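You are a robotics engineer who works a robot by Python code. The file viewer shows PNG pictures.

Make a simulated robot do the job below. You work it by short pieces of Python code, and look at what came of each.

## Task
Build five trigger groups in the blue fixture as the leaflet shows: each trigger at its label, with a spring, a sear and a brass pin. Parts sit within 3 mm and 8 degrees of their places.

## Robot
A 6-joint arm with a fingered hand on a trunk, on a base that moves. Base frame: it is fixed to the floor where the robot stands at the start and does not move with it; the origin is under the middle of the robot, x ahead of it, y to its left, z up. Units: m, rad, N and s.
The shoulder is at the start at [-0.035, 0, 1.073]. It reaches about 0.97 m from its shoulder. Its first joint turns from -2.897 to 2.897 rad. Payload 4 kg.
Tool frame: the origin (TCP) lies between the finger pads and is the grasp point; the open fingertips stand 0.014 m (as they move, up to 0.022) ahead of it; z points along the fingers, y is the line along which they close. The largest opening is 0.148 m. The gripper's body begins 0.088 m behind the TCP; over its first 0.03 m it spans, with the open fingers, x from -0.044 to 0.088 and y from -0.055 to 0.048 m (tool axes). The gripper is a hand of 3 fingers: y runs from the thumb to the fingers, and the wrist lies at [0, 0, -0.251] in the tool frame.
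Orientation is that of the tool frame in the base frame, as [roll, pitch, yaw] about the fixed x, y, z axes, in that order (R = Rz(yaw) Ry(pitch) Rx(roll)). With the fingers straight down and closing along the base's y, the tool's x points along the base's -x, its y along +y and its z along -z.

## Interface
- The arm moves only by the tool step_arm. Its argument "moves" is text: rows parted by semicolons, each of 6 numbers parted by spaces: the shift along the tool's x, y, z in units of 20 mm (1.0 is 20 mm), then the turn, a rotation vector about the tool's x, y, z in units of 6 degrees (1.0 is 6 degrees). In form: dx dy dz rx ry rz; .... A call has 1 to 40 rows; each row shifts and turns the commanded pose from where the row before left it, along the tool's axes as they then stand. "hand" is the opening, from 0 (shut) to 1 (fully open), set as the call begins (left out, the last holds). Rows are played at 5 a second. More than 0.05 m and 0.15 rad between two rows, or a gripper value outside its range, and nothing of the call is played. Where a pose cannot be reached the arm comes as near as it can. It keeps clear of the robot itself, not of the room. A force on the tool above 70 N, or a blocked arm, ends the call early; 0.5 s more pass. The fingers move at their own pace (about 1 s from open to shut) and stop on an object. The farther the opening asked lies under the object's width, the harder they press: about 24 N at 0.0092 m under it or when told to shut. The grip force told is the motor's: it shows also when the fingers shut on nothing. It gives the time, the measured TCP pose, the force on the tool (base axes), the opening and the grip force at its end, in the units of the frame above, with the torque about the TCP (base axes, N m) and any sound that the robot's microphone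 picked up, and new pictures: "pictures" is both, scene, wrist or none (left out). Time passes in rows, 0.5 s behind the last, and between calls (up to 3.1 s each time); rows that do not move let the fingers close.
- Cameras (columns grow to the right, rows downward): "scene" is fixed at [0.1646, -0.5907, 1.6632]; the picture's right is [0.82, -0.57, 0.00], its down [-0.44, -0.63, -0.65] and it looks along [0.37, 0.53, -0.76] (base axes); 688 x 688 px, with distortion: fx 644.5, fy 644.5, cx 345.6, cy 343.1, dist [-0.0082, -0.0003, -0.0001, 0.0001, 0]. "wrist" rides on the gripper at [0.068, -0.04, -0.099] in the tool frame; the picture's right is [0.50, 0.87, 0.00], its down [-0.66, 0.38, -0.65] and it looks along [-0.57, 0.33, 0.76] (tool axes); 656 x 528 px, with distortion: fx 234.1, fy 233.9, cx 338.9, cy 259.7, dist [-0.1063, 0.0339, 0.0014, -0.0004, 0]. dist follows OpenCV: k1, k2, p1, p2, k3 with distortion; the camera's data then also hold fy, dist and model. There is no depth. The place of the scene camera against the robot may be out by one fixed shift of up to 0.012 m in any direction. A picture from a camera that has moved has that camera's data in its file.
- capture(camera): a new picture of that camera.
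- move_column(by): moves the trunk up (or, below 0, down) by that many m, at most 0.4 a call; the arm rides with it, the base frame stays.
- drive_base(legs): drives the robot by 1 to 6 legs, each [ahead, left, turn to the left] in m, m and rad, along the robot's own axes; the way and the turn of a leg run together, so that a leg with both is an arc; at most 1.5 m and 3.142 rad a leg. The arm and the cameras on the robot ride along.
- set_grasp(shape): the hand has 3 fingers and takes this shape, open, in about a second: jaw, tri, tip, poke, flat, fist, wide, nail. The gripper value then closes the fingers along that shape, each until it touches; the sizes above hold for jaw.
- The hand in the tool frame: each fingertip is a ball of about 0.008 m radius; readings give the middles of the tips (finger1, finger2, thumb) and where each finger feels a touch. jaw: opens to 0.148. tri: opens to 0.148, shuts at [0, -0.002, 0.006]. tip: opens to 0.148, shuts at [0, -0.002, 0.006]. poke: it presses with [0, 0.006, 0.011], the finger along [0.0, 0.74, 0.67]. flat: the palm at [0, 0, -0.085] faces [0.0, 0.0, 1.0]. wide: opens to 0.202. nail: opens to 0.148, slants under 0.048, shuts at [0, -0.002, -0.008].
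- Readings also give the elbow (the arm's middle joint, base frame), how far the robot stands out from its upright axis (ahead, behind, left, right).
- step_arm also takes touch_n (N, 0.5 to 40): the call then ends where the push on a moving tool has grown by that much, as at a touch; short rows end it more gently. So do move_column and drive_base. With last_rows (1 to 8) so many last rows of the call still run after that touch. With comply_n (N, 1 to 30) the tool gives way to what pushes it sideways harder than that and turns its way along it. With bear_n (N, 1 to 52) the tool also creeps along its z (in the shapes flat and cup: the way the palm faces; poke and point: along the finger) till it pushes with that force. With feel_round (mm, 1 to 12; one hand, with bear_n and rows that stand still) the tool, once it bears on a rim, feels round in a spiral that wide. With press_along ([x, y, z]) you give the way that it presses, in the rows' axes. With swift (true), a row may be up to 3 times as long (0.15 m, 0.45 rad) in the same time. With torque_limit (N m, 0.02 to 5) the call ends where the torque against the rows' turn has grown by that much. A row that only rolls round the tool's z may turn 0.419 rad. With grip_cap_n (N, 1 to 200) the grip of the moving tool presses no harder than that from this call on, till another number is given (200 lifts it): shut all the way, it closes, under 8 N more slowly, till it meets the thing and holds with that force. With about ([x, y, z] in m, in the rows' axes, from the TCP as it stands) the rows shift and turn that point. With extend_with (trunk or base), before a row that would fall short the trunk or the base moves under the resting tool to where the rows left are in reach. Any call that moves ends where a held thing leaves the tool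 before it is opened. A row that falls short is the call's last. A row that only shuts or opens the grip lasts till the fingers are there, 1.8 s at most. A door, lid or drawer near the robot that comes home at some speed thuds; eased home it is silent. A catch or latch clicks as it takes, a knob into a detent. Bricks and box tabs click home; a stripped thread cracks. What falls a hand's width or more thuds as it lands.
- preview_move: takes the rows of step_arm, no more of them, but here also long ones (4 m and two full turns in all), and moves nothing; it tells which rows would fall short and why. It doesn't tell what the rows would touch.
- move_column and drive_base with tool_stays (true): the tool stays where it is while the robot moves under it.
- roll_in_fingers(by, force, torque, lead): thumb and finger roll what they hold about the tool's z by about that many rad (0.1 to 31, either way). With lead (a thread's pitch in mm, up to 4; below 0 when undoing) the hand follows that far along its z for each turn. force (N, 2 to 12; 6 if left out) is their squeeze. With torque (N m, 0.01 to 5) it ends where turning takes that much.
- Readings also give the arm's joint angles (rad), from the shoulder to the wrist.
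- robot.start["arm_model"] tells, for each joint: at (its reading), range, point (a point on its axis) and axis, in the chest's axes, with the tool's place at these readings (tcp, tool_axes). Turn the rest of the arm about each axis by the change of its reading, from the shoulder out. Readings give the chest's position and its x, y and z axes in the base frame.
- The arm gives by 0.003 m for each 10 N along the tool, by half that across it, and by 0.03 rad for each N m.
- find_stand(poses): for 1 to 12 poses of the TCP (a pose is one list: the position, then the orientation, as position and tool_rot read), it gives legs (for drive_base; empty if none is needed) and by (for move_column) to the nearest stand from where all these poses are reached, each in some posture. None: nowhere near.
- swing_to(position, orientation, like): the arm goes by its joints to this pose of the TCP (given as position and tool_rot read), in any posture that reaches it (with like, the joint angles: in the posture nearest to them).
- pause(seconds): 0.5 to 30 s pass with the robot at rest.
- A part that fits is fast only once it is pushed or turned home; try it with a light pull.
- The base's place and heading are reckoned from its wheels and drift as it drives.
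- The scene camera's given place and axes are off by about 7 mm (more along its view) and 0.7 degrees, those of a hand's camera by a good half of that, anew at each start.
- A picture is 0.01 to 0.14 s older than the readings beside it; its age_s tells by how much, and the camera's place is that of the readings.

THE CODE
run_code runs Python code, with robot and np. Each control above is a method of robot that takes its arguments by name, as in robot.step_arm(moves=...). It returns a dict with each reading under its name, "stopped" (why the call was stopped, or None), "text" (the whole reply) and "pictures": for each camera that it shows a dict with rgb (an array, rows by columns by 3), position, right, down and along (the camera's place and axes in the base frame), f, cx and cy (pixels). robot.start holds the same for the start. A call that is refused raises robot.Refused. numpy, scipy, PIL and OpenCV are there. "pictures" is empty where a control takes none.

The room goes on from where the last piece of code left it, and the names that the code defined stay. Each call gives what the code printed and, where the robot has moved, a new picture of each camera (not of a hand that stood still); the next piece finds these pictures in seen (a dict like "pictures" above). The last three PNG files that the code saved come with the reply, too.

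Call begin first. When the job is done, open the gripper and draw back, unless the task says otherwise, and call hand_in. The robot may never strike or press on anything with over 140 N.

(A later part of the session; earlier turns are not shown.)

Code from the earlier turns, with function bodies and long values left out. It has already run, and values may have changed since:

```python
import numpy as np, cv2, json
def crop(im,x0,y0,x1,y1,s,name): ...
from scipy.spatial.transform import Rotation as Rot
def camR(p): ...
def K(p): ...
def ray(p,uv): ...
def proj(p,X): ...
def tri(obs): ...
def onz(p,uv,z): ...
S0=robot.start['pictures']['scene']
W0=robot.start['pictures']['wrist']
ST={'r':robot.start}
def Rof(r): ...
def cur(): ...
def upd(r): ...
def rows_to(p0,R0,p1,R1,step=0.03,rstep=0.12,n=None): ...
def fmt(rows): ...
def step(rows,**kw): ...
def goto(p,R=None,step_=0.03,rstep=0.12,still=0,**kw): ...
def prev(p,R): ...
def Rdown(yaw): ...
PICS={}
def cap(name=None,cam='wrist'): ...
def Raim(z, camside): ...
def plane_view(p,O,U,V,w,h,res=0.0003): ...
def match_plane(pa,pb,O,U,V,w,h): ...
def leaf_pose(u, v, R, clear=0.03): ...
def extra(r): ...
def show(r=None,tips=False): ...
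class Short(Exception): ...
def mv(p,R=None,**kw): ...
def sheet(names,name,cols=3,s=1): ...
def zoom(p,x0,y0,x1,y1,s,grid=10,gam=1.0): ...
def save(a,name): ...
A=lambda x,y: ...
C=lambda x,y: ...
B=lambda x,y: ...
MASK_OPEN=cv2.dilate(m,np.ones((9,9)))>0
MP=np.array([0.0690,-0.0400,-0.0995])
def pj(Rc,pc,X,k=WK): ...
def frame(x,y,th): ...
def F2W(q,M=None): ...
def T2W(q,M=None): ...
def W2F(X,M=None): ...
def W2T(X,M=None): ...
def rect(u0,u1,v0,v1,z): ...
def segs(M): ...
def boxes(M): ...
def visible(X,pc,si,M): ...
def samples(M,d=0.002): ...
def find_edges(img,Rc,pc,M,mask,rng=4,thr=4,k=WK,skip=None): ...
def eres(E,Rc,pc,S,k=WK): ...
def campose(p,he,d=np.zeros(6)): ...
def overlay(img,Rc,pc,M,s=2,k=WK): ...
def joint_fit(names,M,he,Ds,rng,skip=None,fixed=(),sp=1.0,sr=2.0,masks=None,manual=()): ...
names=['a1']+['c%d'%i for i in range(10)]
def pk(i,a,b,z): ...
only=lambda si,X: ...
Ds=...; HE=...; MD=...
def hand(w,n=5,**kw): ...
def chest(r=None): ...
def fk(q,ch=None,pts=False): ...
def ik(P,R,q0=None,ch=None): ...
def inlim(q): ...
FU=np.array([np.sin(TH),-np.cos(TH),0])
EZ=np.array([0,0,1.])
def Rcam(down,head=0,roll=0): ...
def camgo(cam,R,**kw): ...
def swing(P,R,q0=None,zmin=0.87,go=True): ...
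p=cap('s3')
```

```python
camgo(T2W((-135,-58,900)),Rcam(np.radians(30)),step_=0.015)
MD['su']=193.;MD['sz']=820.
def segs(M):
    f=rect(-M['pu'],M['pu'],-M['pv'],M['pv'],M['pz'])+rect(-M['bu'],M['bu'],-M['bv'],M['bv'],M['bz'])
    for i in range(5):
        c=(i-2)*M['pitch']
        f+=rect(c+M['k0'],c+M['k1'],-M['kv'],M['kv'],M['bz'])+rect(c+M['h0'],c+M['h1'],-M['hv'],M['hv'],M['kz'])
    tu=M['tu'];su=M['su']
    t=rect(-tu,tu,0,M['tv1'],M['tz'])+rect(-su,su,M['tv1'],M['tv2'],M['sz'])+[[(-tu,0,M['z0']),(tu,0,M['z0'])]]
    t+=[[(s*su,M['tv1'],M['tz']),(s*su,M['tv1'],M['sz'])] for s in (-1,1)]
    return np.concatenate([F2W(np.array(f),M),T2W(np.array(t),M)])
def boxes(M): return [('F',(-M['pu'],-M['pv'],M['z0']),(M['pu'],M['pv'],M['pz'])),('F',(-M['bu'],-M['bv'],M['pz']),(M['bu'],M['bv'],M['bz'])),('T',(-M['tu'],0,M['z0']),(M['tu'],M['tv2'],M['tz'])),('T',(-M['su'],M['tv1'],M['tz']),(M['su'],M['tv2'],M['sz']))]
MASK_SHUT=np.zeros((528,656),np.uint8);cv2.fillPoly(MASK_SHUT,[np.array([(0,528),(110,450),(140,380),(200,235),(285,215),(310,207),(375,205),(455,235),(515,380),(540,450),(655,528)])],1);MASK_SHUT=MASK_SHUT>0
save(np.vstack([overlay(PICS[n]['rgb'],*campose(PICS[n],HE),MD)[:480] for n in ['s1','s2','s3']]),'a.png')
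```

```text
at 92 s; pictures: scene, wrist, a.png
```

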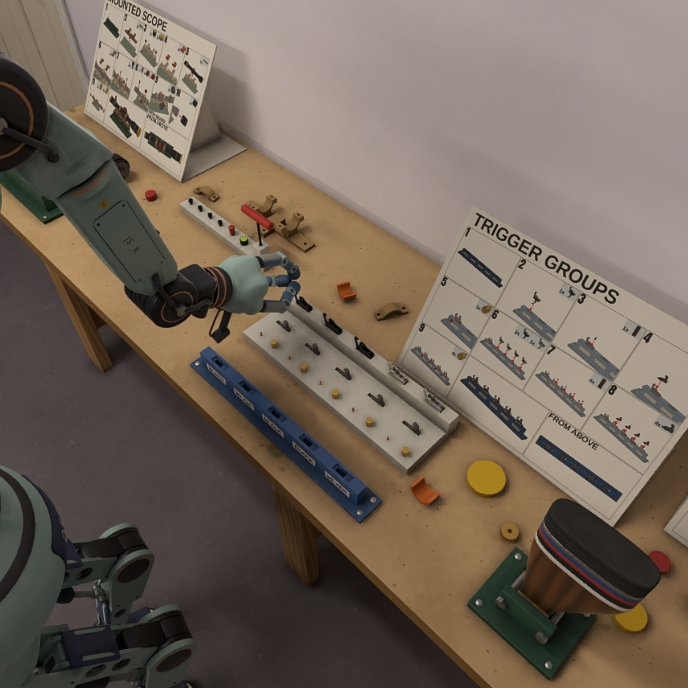

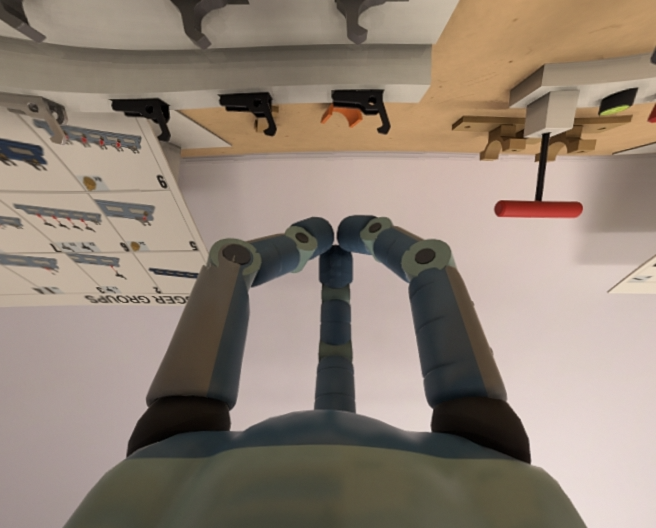

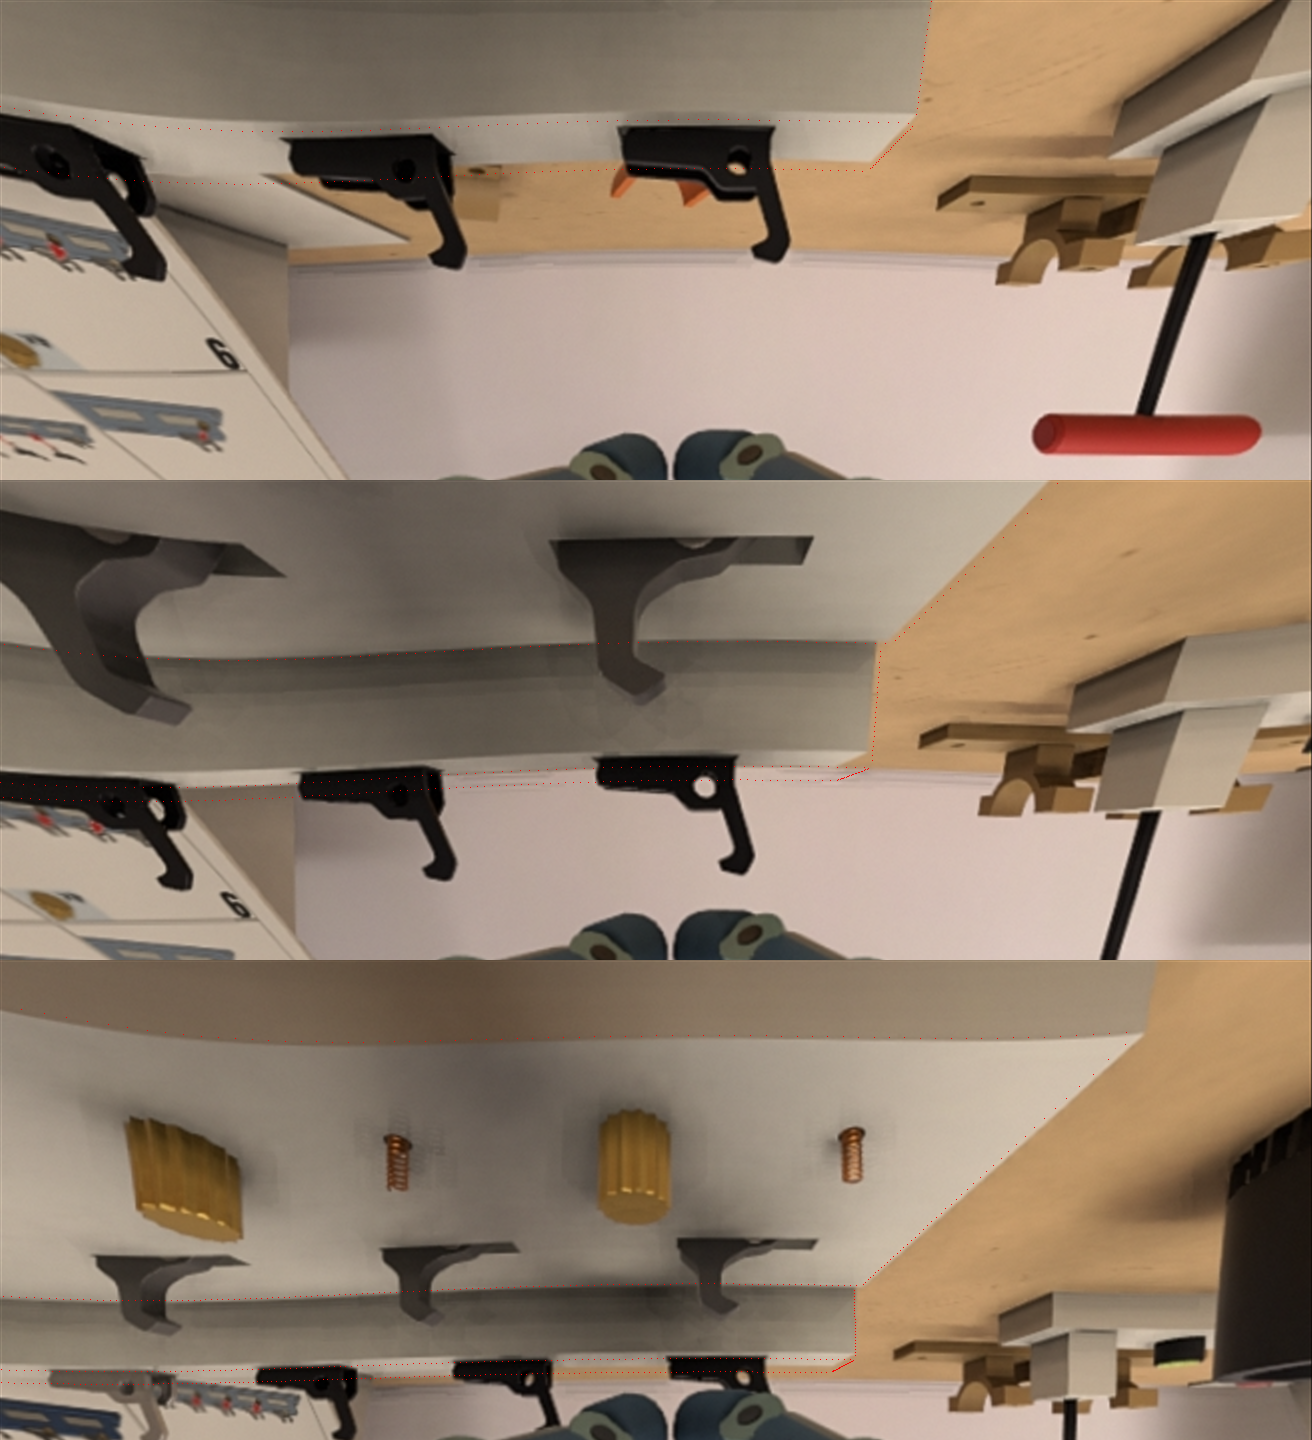

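```python
cap('s4')
camgo(F2W((-100,-110,890)),Rcam(np.radians(40)),step_=0.02,still=4);show(tips=True);p=cap('s5')
camgo(F2W((-120,-60,990)),Rcam(np.radians(40)),step_=0.02)
swing(T2W((-100,20,960)),Rcam(np.radians(90)),[-0.1,0.4,0,1.6,0,0.9,-1.0])
for nm,u in (('t1',-72),('t2',36),('t3',108)):
    camgo(T2W((u,100,955)),Rcam(np.radians(90),head=np.radians(180-360)) if False else Rdown(np.radians(-200)),step_=0.03) if False else None
Rb=Rdown(np.radians(-200))
mv(T2W((-100,20,930)),Rdown(np.radians(-110)));mv(T2W((-100,20,900)),Rb)
for nm,u in (('t1',-72),('t2',0),('t3',72)):
    camgo(T2W((u,103,942)),Rb,step_=0.02,still=4);show();cap(nm);print(W2T(cur()[0]))
save(np.vstack([zoom(PICS[n],260,20,420,110,8,gam=0.55) for n in ['t2','t3']]),'b.png')
def rectF(p,pose,O,U,V,w,h,res):
    q=dict(p);q['position']=pose[1];q['right'],q['down'],q['along']=pose[0];return plane_view(q,O,U,V,w,h,res)
save(np.vstack([rectF(q,po,F2W((-190,-10,785)),FU,EZ,0.38,0.04,0.00025) for q,po in [(PICS['s5'],campose(PICS['s5'],HE)),(S0,(camR(S0),S0['position'])),(W0,campose(W0,HE))]]),'a.png')
```

```text
t 93.6 p [0.4426, 0.0575, 0.8971] rot [2.535, 0.764, 2.537] F [0.9, 0.3, -0.1] T [-0.01, -0.06, -0.03] w 0.005 gf 0.1 stop None {'out of reach, approached as far as the arm can': 'row 5 (row 5: joint 3 at its end (1 is at the shoulder); short by 0.009 m and 0.0 rad)'}
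Traceback (most recent call last):
  File "code24", line 3, in <module>
    camgo(F2W((-100,-110,890)),Rcam(np.radians(40)),step_=0.02,still=4);show(tips=True);p=cap('s5')
    ~~~~~^^^^^^^^^^^^^^^^^^^^^^^^^^^^^^^^^^^^^^^^^^^^^^^^^^^^^^^^^^^^^^
  File "code20", line 2, in camgo
    def camgo(cam,R,**kw): return mv(np.array(cam)-R@MP,R,**kw)
                                  ~~^^^^^^^^^^^^^^^^^^^^^^^^^^^
  File "code12", line 7, in mv
    show(r); raise Short()
             ^^^^^^^^^^^^^
Short
at 94 s; pictures: scene, wrist
```

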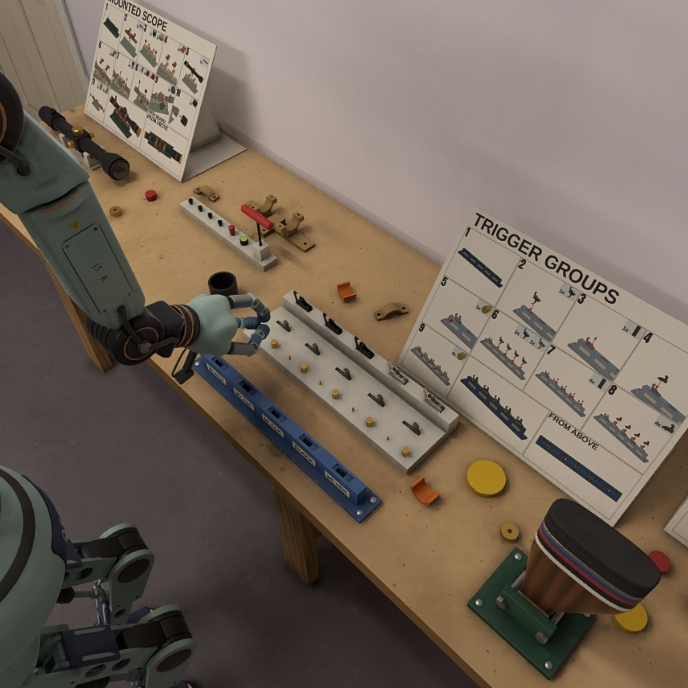

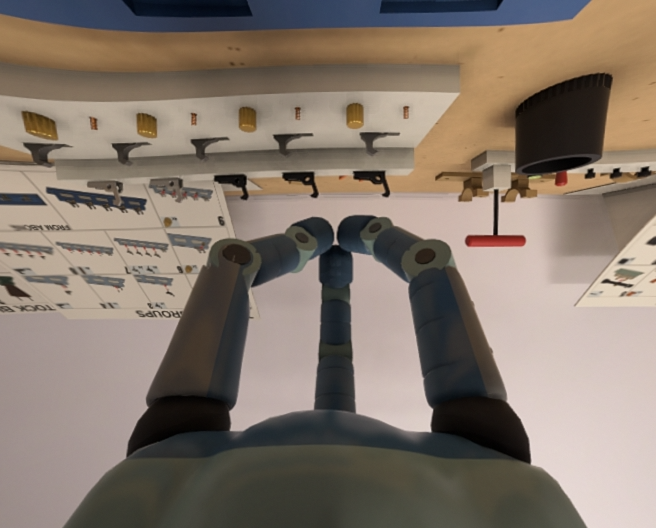

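```python
cap('s5')
camgo(T2W((-120,-20,960)),Rcam(np.radians(40)),step_=0.02)
swing(T2W((-100,0,960)),Rcam(np.radians(90)),[-0.1,0.4,0,1.6,0,0.9,-1.0])
camgo(F2W((-20,-140,960)),Rcam(np.radians(85)),still=4);cap('lab')
Rb=Rdown(np.radians(-200))
mv(T2W((-60,0,930)),Rdown(np.radians(-110)));mv(T2W((-72,20,900)),Rb)
for nm,u in (('t1',-72),('t2',0),('t3',72)):
    camgo(T2W((u,103,942)),Rb,step_=0.02,still=4);show();cap(nm);print(W2T(cur()[0]))
save(np.vstack([zoom(PICS[n],260,20,420,110,8,gam=0.55) for n in ['t2','t3']]),'b.png')
def rectF(p,pose,O,U,V,w,h,res):
    q=dict(p);q['position']=pose[1];q['right'],q['down'],q['along']=pose[0];return plane_view(q,O,U,V,w,h,res)
save(np.vstack([rectF(q,po,F2W((-190,-10,785)),FU,EZ,0.38,0.04,0.00025) for q,po in [(PICS['lab'],campose(PICS['lab'],HE)),(S0,(camR(S0),S0['position']))]]),'a.png')
```

```text
q [-0.1   0.3   0.    1.76 -0.02  0.92 -1.11] lowest 0.908 box [0.4632 0.045  0.933 ] [0.5673 0.0822 0.96  ]
t 97.5 p [0.4621, 0.0445, 0.9598] rot [3.141, -0.002, 2.785] F [0.1, 0.1, 0.0] T [-0.03, 0.04, 0.01] w 0.005 gf 0.1 stop None 
   tips [[0.0089, 0.0057, 0.0064], [-0.0092, 0.0051, 0.0059], [0.0001, -0.0098, 0.0049]] q [-0.096, 0.297, 0.0, 1.756, -0.019, 0.92, -1.108]
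t 107.7 p [0.4919, 0.0217, 0.8432] rot [-3.14, -0.007, -0.344] F [0.14, -0.14, -0.14] T [-0.02, 0.01, -0.01] w 0.005 gf 0.0 stop None 
[-71.9517  24.0733 843.2   ]
t 109.4 p [0.5035, -0.0505, 0.843] rot [-3.137, 0.003, -0.353] F [0.03, 0.05, -0.12] T [0.01, 0.01, 0.0] w 0.005 gf 0.1 stop None 
[  1.1614  22.703  843.    ]
t 111.1 p [0.5155, -0.1188, 0.8416] rot [3.137, -0.004, -0.355] F [0.12, -0.33, 0.08] T [-0.01, 0.02, 0.02] w 0.005 gf 0.0 stop None 
[ 70.507   22.4171 841.6   ]
at 111 s; pictures: scene, wrist, b.png, a.png
```

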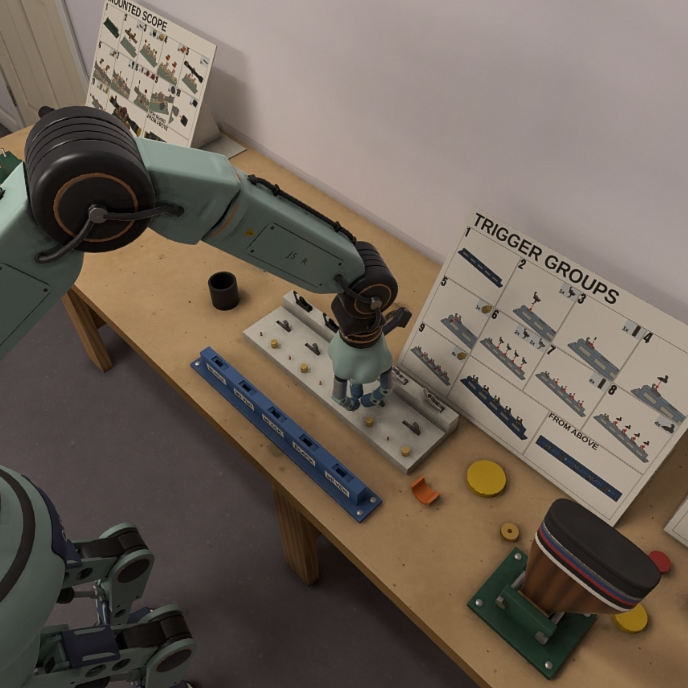

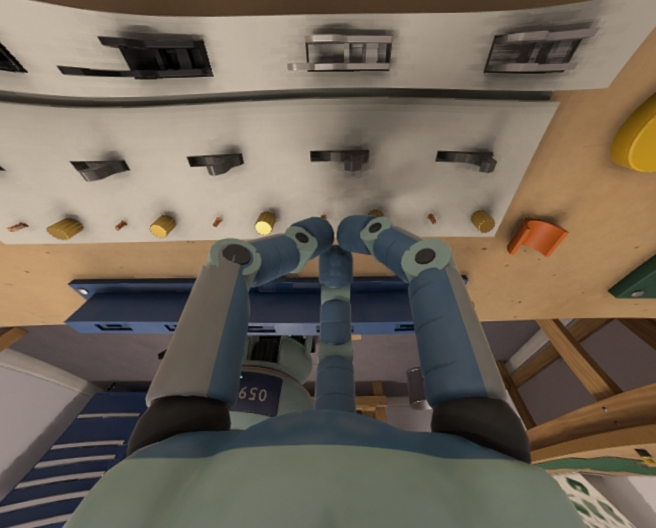

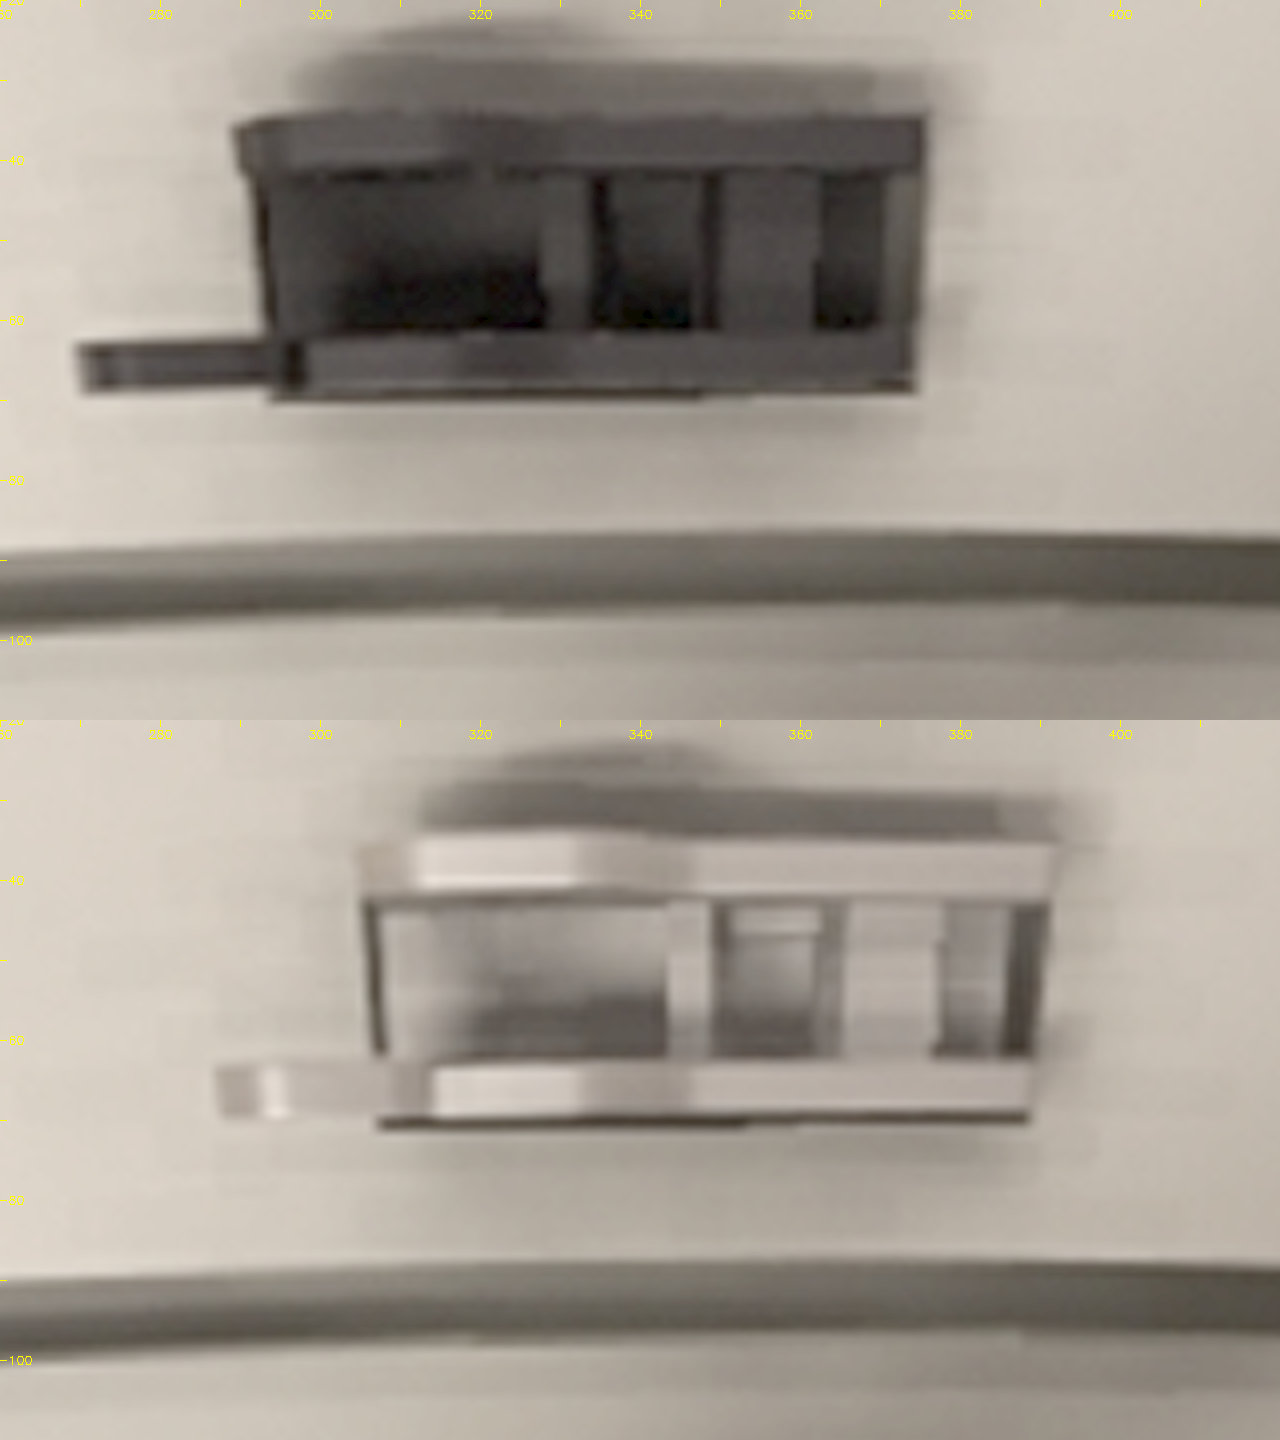

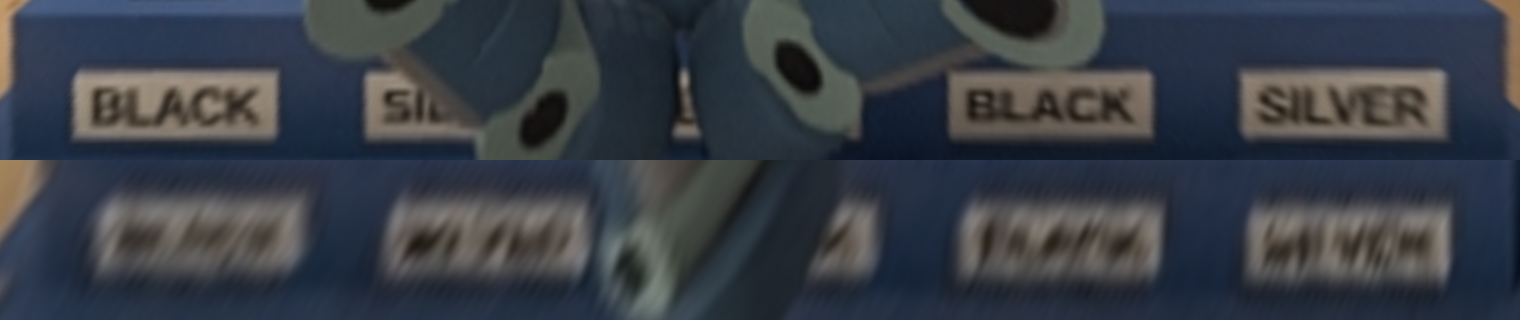

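```python
def rob(e,w,c): return np.sign(e)*c*np.sqrt(np.log1p((e/c)**2))*w/0.5
PRI=np.r_[[0.6]*3,[1.3]*3]
def joint_fit(names,M,he,Ds,rng,fixed=(),masks=None,iters=6,skips=None):
    Es=[find_edges(PICS[n]['rgb'],*campose(PICS[n],he,Ds[i]),M,masks[i],rng,skip=None if skips is None else skips[i]) for i,n in enumerate(names)]
    keys=[k for k in M if k not in fixed];nk=len(keys);M=dict(M);he=he.copy();Ds=Ds.copy();c=max(0.25,rng/8);N=nk+6+6*len(names);m0=np.array([M[k] for k in keys])
    for it in range(iters):
        H=np.zeros((N,N));g=np.zeros(N);S=segs(M);Sk=[segs({**M,k:M[k]+0.01}) for k in keys];meds=[]
        for i,n in enumerate(names):
            E=Es[i];po=campose(PICS[n],he,Ds[i]);e=eres(E,*po,S);meds.append(np.median(np.abs(e)))
            Jm=np.array([(eres(E,*po,s)-e)/0.01 for s in Sk]).T.reshape(len(e),nk)
            Jp=np.array([(eres(E,*campose(PICS[n],he,Ds[i]+0.01*v),S)-e)/0.01 for v in np.eye(6)]).T
            J=np.c_[Jm,Jp,Jp];idx=np.r_[np.arange(nk+6),nk+6+6*i+np.arange(6)];w=(E['w']/0.5)**2/(1+(e/c)**2)*0.3
            H[np.ix_(idx,idx)]+=J.T@(J*w[:,None]);g[idx]+=J.T@(w*e)
        pw=np.r_[[1/400]*nk,1/np.r_[4,4,4,8,8,8]**2,np.tile(1/PRI**2,len(names))];xv=np.r_[np.array([M[k] for k in keys])-m0,he,Ds.ravel()]
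        H+=np.diag(pw);dx=-np.linalg.solve(H,g+pw*xv)
        for j,k in enumerate(keys): M[k]+=dx[j]
        he+=dx[nk:nk+6];Ds+=dx[nk+6:].reshape(-1,6)
    print('rng',rng,np.round(meds,2));ST['cov']=np.sqrt(np.diag(np.linalg.inv(H)))[:nk+6]
    return M,he,Ds
new=['s1','s2','s3','s4','s5','lab','t1','t2','t3']
names=names[:11]+new;Ds=np.vstack([Ds[:11],np.zeros((len(new),6))]);masks=[MASK_OPEN]*11+[MASK_SHUT]*len(new)
MD['sz']=817.5;MD['su']=192.5
for rng in (4,3,2,1.5): MD,HE,Ds=joint_fit(names,MD,HE,Ds,rng,masks=masks)
print({k:round(float(v),2) for k,v in MD.items()});print(HE,ST['cov']);print(Ds.round(2))
def POSE(n): return campose(PICS[n],HE,Ds[names.index(n)])
def ortho(img,pose,fr,plane,val,a0,a1,b0,b1,s=30,gam=0.7,grid=5):
    # true-scale view; plane 'z': (u,v) ; plane 'v': (u,z); plane 'u': (v,z); mm
    aa,bb=np.meshgrid(a0+np.arange(int((a1-a0)*s))/s,b1-np.arange(int((b1-b0)*s))/s);cc=np.full_like(aa,val)
    Q=np.stack({'z':(aa,bb,cc),'v':(aa,cc,bb),'u':(cc,aa,bb)}[plane],-1).reshape(-1,3)
    uv=pj(*pose,fr(Q)).astype(np.float32).reshape(*aa.shape,2)
    a=cv2.remap(img,uv[...,0],uv[...,1],cv2.INTER_CUBIC);a=np.ascontiguousarray((255*(a/255.)**gam).astype(np.uint8))
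    for x in range(int(np.ceil(a0)),int(a1)+1):
        X=int(round((x-a0)*s));cv2.line(a,(X,0),(X,10 if x%grid==0 else 4),(255,255,0),1)
        if x%grid==0: cv2.putText(a,str(x),(X-12,24),0,0.45,(255,255,0),1)
    for y in range(int(np.ceil(b0)),int(b1)+1):
        Y=int(round((b1-y)*s));cv2.line(a,(0,Y),(10 if y%grid==0 else 4,Y),(255,255,0),1)
        if y%grid==0: cv2.putText(a,str(y),(12,Y+4),0,0.45,(255,255,0),1)
    return a
save(np.vstack([ortho(PICS[n]['rgb'],POSE(n),T2W,'z',MD['tz'],-195,5,5,70,8) for n in ['t1','s3']]),'a.png')
save(np.vstack([ortho(PICS[n]['rgb'],POSE(n),T2W,'z',MD['sz'],u-25,u+25,92,113,28,0.55) for n,u in [('t2',-2),('t3',70)]]),'b.png')
```

```text
rng 4 [0.24 0.22 0.18 0.21 0.23 0.19 0.15 0.21 0.15 0.17 0.21 0.25 0.5  0.74 0.47 0.29 0.15 0.36 0.42 0.66]
rng 3 [0.22 0.21 0.17 0.2  0.22 0.17 0.13 0.18 0.13 0.16 0.17 0.21 0.58 0.26 0.45 0.26 0.13 0.33 0.2  0.25]
rng 2 [0.19 0.19 0.16 0.18 0.2  0.15 0.11 0.17 0.13 0.16 0.15 0.23 0.39 0.26 0.32 0.22 0.14 0.25 0.17 0.19]
rng 1.5 [0.17 0.19 0.15 0.16 0.19 0.14 0.12 0.17 0.13 0.16 0.15 0.18 0.27 0.22 0.24 0.22 0.14 0.22 0.19 0.21]
{'fx': 398.16, 'fy': -63.06, 'fth': 10.18, 'z0': 778.51, 'pz': 785.93, 'pu': 204.88, 'pv': 23.9, 'bz': 822.39, 'bu': 185.07, 'bv': 10.04, 'pitch': 72.04, 'k0': -15.58, 'k1': 18.82, 'kv': 5.63, 'kz': 819.34, 'h0': -9.89, 'h1': 6.14, 'hv': 3.6, 'tx': 480.67, 'ty': -53.44, 'tth': 10.17, 'tz': 796.43, 'tu': 195.26, 'tv1': 90.17, 'tv2': 115.77, 'sz': 819.59, 'su': 192.7}
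[ 2.5695 -0.9239 -1.2397  5.4906  2.8411 -2.7465] [0.19   0.2061 0.0541 0.4995 0.4783 0.3577 0.0465 0.4373 0.3247 0.0252 0.1224 0.1003 0.0978 0.0219 0.4459 0.1055 0.1056 0.0293 0.1718 0.1897 0.0568
 0.4587 0.3319 0.1649 0.2161 0.4425 0.3352 0.1903 0.3403 0.304  0.5152 0.7053 0.6967]
[[-0.22 -0.33 -0.11 -0.71  0.33 -0.7 ]
 [-0.65 -0.03  0.93  0.32 -0.06  1.08]
 [ 0.56 -0.38 -0.17  0.19 -0.4  -0.86]
 [ 0.12  0.11  0.06 -0.79  0.53 -1.23]
 [ 0.05 -0.09  0.34  0.6  -0.22 -0.61]
 [ 0.12 -0.29 -0.64  0.11  0.22  1.05]
 [-0.06  0.04 -0.19  0.16 -0.36  0.86]
 [ 0.08  0.52 -0.29  0.57 -0.46 -0.22]
 [-0.21 -0.26 -0.04 -0.33  0.    0.37]
 [-0.37  1.12 -1.11  0.44  0.92  0.68]
 [ 0.6  -0.26  0.39 -0.6  -0.04 -0.22]
 [-0.11  0.58  0.54  0.52 -0.32  0.47]
 [ 0.74  0.61 -0.07  0.14 -0.26 -0.2 ]
 [-0.35 -0.27 -0.14 -0.05  0.61 -0.12]
 [-0.86 -0.03 -0.07 -0.07  0.55  0.73]
 [ 0.67 -0.15 -0.76  0.13 -0.45 -0.45]
 [-0.27  0.27  1.13  0.31  0.02 -0.29]
 [-0.12 -0.03  0.53 -0.36  1.01 -0.15]
 [ 0.42 -0.55  0.04  0.25 -1.18 -0.47]
 [-0.11 -0.61 -0.42 -0.71 -0.36  0.2 ]]
at 111 s; pictures: a.png, b.png
```

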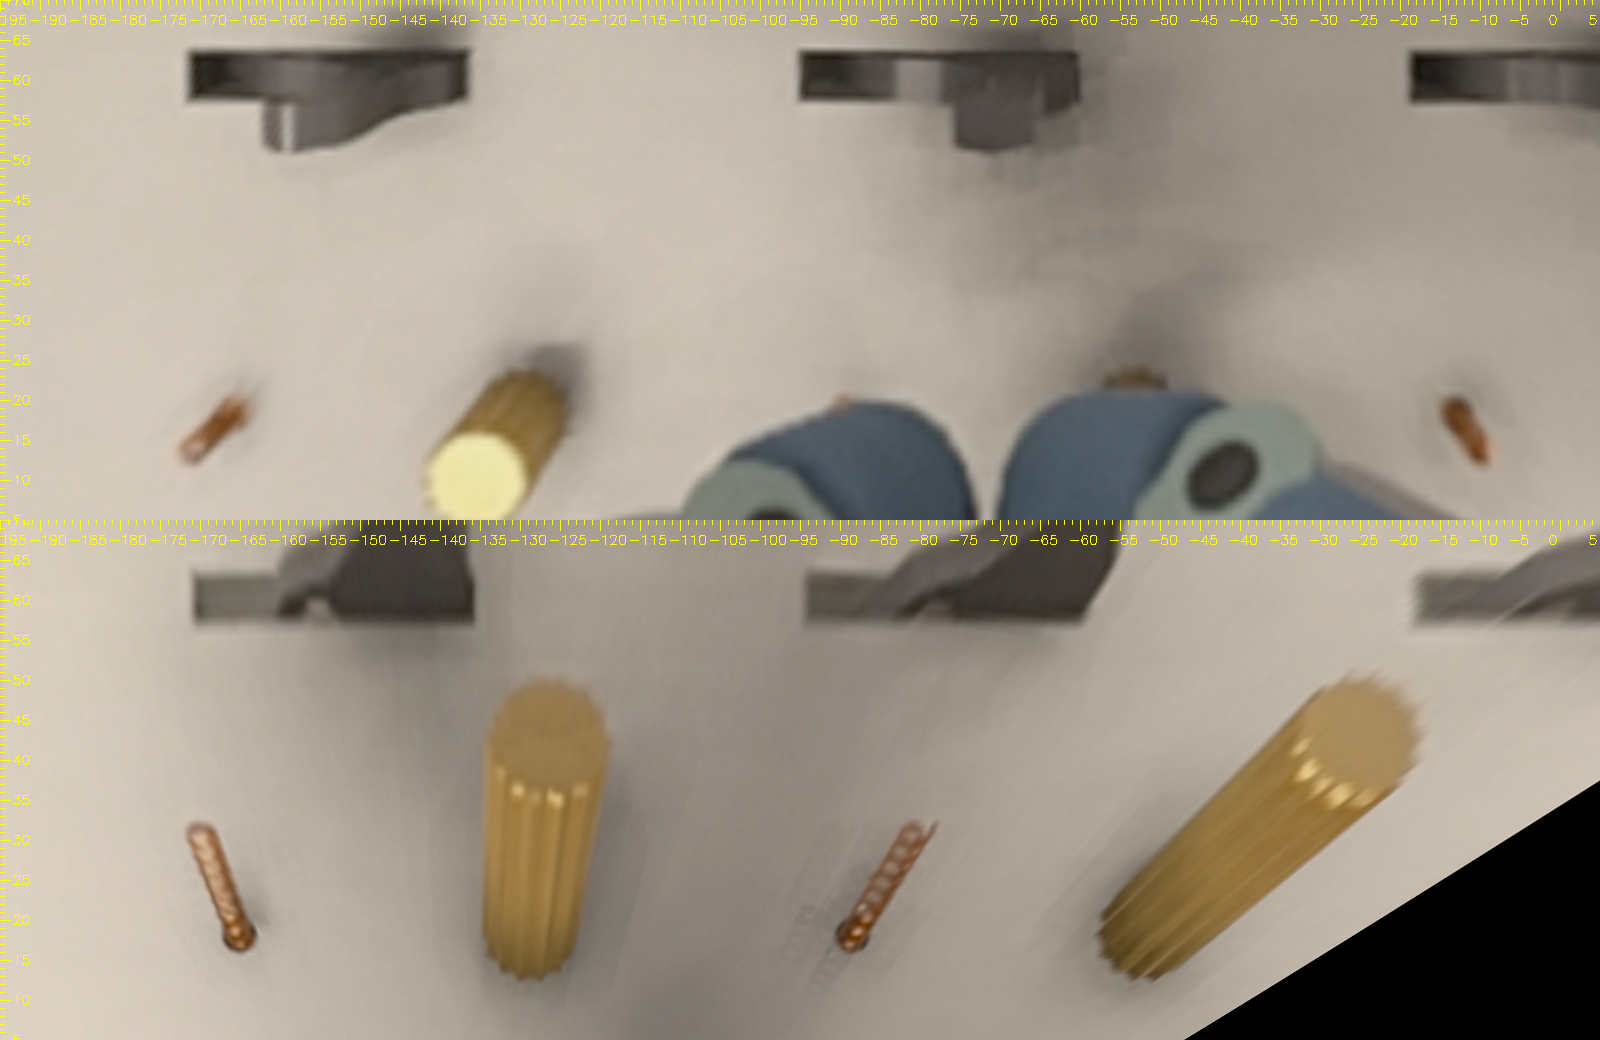

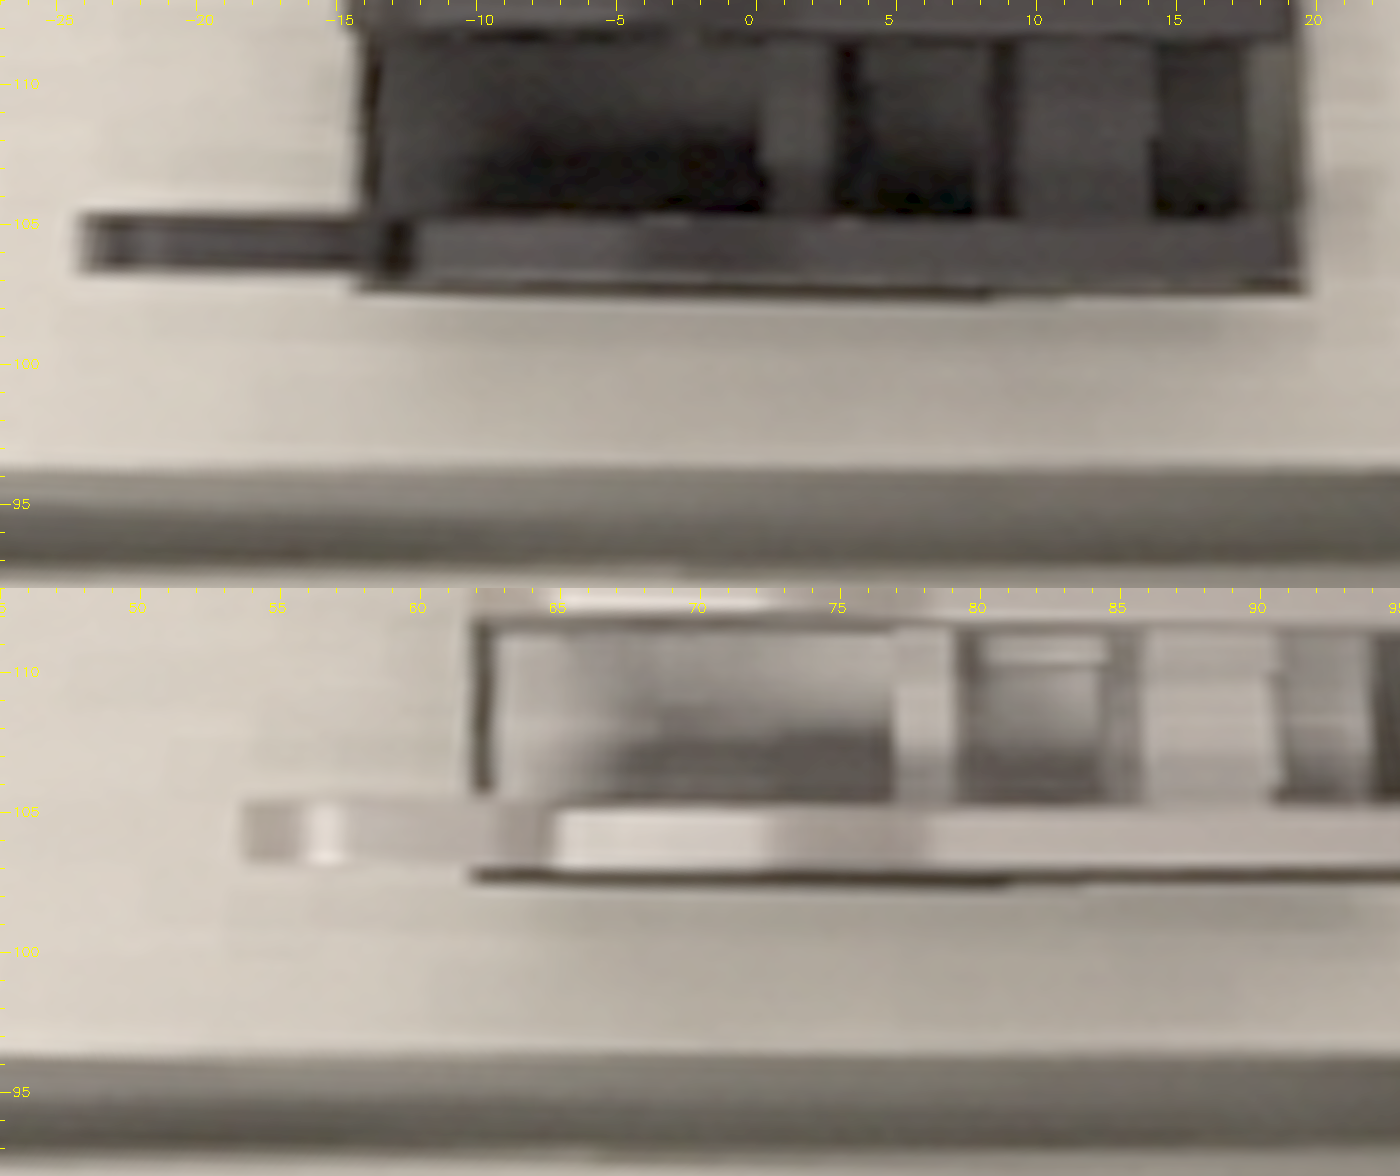

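```python
MD.update(sv0=96.2,tv2=120.,sz=816.5,su=195.,tp=76.2,e0=-18.7,e1=16.2,ev0=57.3,ev1=63.6,g0=-14.4,g1=19.9,gv0=102.4,gv1=113.7)
def segs(M):
    f=rect(-M['pu'],M['pu'],-M['pv'],M['pv'],M['pz'])+rect(-M['bu'],M['bu'],-M['bv'],M['bv'],M['bz'])
    for i in range(5):
        c=(i-2)*M['pitch']
        f+=rect(c+M['k0'],c+M['k1'],-M['kv'],M['kv'],M['bz'])+rect(c+M['h0'],c+M['h1'],-M['hv'],M['hv'],M['kz'])
    tu=M['tu'];su=M['su']
    t=rect(-tu,tu,0,M['tv1'],M['tz'])+rect(-su,su,M['sv0'],M['tv2'],M['sz'])+[[(-tu,0,M['z0']),(tu,0,M['z0'])]]
    t+=[[(s*su,M['sv0'],M['tz']),(s*su,M['sv0'],M['sz'])] for s in (-1,1)]   # 48..58
    for i in range(5):  # 59..: 8 per column
        c=(i-2)*M['tp']
        t+=rect(c+M['e0'],c+M['e1'],M['ev0'],M['ev1'],M['tz'])+rect(c+M['g0'],c+M['g1'],M['gv0'],M['gv1'],M['sz'])
    return np.concatenate([F2W(np.array(f),M),T2W(np.array(t),M)])
STATE=dict(trig_tray=[1]*5,sear_tray=[1]*5,pin_tray=[1]*5,trig_fix=[0]*5,sear_fix=[0]*5,pin_fix=[0]*5)
def boxes(M):
    b=[('F',(-M['pu'],-M['pv'],M['z0']),(M['pu'],M['pv'],M['pz'])),('F',(-M['bu'],-M['bv'],M['pz']),(M['bu'],M['bv'],M['bz'])),('T',(-M['tu'],0,M['z0']),(M['tu'],M['tv1'],M['tz'])),('T',(-M['su'],M['sv0'],M['z0']),(M['su'],M['tv2'],M['sz']))]
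    for i in range(5):
        c=(i-2)*M['tp'];d=(i-2)*M['pitch']
        if STATE['trig_tray'][i]: b+=[('T',(c-14.5,102.2,M['sz']-1),(c+20,114,M['sz']+11)),('T',(c-21,102,M['sz']+9),(c-9,106,M['sz']+32))]
        if STATE['sear_tray'][i]: b+=[('T',(c-9,57,M['tz']-1),(c+16.5,64,M['tz']+6)),('T',(c,57,M['tz']),(c+13,64,M['tz']+22))]
        if STATE['pin_tray'][i]: b+=[('T',(c+16,11,M['tz']),(c+30,25,M['tz']+15))]
        if STATE['trig_fix'][i]: b+=[('F',(d-16.2,-6.2,M['bz']-4),(d+19.4,6.2,M['bz']+13)),('F',(d-22,-6,M['bz']+9),(d-10,-2.5,M['bz']+33))]
        if STATE['sear_fix'][i]: b+=[('F',(d-8,-3.5,M['bz']),(d+15,3.5,M['bz']+32))]
        if STATE['pin_fix'][i]: b+=[('F',(d-14,-21,M['bz']),(d+2,10,M['bz']+14))]
    return b
for rng in (4,3,2,1.5,1.5): MD,HE,Ds=joint_fit(names,MD,HE,Ds,rng,masks=masks,iters=4)
print({k:round(float(v),2) for k,v in MD.items()});print(HE,ST['cov']);print(Ds.round(2).T)
save(np.vstack([overlay(PICS[n]['rgb'],*POSE(n),MD)[:480] for n in ['s2','t2','s3']]),'a.png')
save(np.vstack([ortho(PICS[n]['rgb'],POSE(n),T2W,'z',MD['sz']+3,u-25,u+25,98,118,28,0.55) for n,u in [('t2',0),('t3',76.2)]]),'b.png')
save(np.vstack([np.hstack([ortho(PICS['s2']['rgb'],POSE('s2'),T2W,'v',102.8,-177,-128,812,852,18,0.55),ortho(PICS['s1']['rgb'],POSE('s1'),T2W,'v',102.8,-177,-128,812,852,18,0.55)]),np.hstack([ortho(PICS['s2']['rgb'],POSE('s2'),T2W,'v',57.7,-177,-128,790,822,18,0.7),ortho(PICS['s3']['rgb'],POSE('s3'),T2W,'v',18.1,-172,-123,790,822,18,0.7)])]),'c.png')
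```

```text
rng 4 [0.16 0.19 0.14 0.16 0.17 0.12 0.12 0.18 0.14 0.17 0.15 0.13 0.18 0.17 0.14 0.17 0.18 0.16 0.12 0.19]
rng 3 [0.16 0.18 0.13 0.15 0.17 0.12 0.11 0.16 0.13 0.16 0.13 0.13 0.18 0.17 0.14 0.17 0.14 0.16 0.15 0.2 ]
rng 2 [0.15 0.17 0.12 0.14 0.16 0.12 0.11 0.15 0.12 0.16 0.12 0.11 0.17 0.15 0.13 0.17 0.14 0.16 0.14 0.18]
rng 1.5 [0.15 0.17 0.12 0.14 0.16 0.12 0.11 0.15 0.12 0.16 0.12 0.12 0.17 0.14 0.13 0.16 0.15 0.15 0.14 0.18]
rng 1.5 [0.15 0.17 0.12 0.14 0.16 0.12 0.11 0.15 0.12 0.16 0.12 0.12 0.17 0.15 0.13 0.16 0.15 0.15 0.14 0.18]
{'fx': 398.25, 'fy': -63.08, 'fth': 10.2, 'z0': 778.62, 'pz': 786.05, 'pu': 204.79, 'pv': 23.88, 'bz': 822.46, 'bu': 185.03, 'bv': 10.04, 'pitch': 72.02, 'k0': -15.58, 'k1': 18.8, 'kv': 5.62, 'kz': 819.41, 'h0': -9.9, 'h1': 6.12, 'hv': 3.6, 'tx': 480.73, 'ty': -53.45, 'tth': 10.18, 'tz': 796.54, 'tu': 195.17, 'tv1': 90.15, 'tv2': 120.04, 'sz': 816.61, 'su': 195.06, 'sv0': 95.95, 'tp': 76.05, 'e0': -18.89, 'e1': 11.98, 'ev0': 56.8, 'ev1': 63.22, 'g0': -14.76, 'g1': 20.13, 'gv0': 102.15, 'gv1': 115.72}
[ 2.6353 -0.9578 -1.1644  5.8381  2.8802 -2.4734] [ 0.1858  0.1943  0.0474  0.4801  0.4603  0.3247  0.0429  0.4211  0.297   0.0242  0.1112  0.097   0.0954  0.0216  0.4298  0.1035  0.1036  0.0292
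  0.1674  0.1787  0.0487  0.4389  0.3003  0.145   0.189   0.4233  0.3066  0.1529  0.1182  0.0957 18.3045  0.0976  0.1168  0.1119  0.1157  0.1625
  0.1856  0.174   0.3181  0.2715  0.4534  0.6446  0.5871]
[[-0.27 -0.55  0.58  0.07 -0.    0.1  -0.12  0.12 -0.13 -0.32  0.64 -0.2   0.76 -0.22 -0.85  0.73 -0.3  -0.09  0.48 -0.37]
 [-0.26  0.04 -0.28  0.17 -0.03 -0.32  0.05  0.55 -0.33  1.19 -0.39  0.02  0.61 -0.42 -0.13 -0.02  0.33  0.13 -0.46 -0.48]
 [-0.17  0.79 -0.23 -0.01  0.31 -0.73 -0.16 -0.41  0.03 -1.4   0.23  0.62 -0.11  0.03  0.01 -0.81  1.12  1.1   0.1  -0.35]
 [-0.68  0.53  0.21 -0.75  0.33  0.42  0.37  0.44 -0.39 -0.02 -0.56  0.22  0.33  0.29 -0.1  -0.21  0.37 -0.05  0.23 -0.85]
 [ 0.21  0.02 -0.35  0.41 -0.3   0.14 -0.39 -0.62  0.33  1.31  0.05 -0.   -0.44  0.61  0.53 -0.04  0.08 -0.06 -1.07 -0.35]
 [-0.69  1.41 -0.71 -1.17 -0.45  1.2   0.55 -0.37  0.47  0.7  -0.39  0.05 -0.11 -0.46  0.65  0.07 -0.35  0.3  -0.45 -0.29]]
at 111 s; pictures: a.png, b.png, c.png
```

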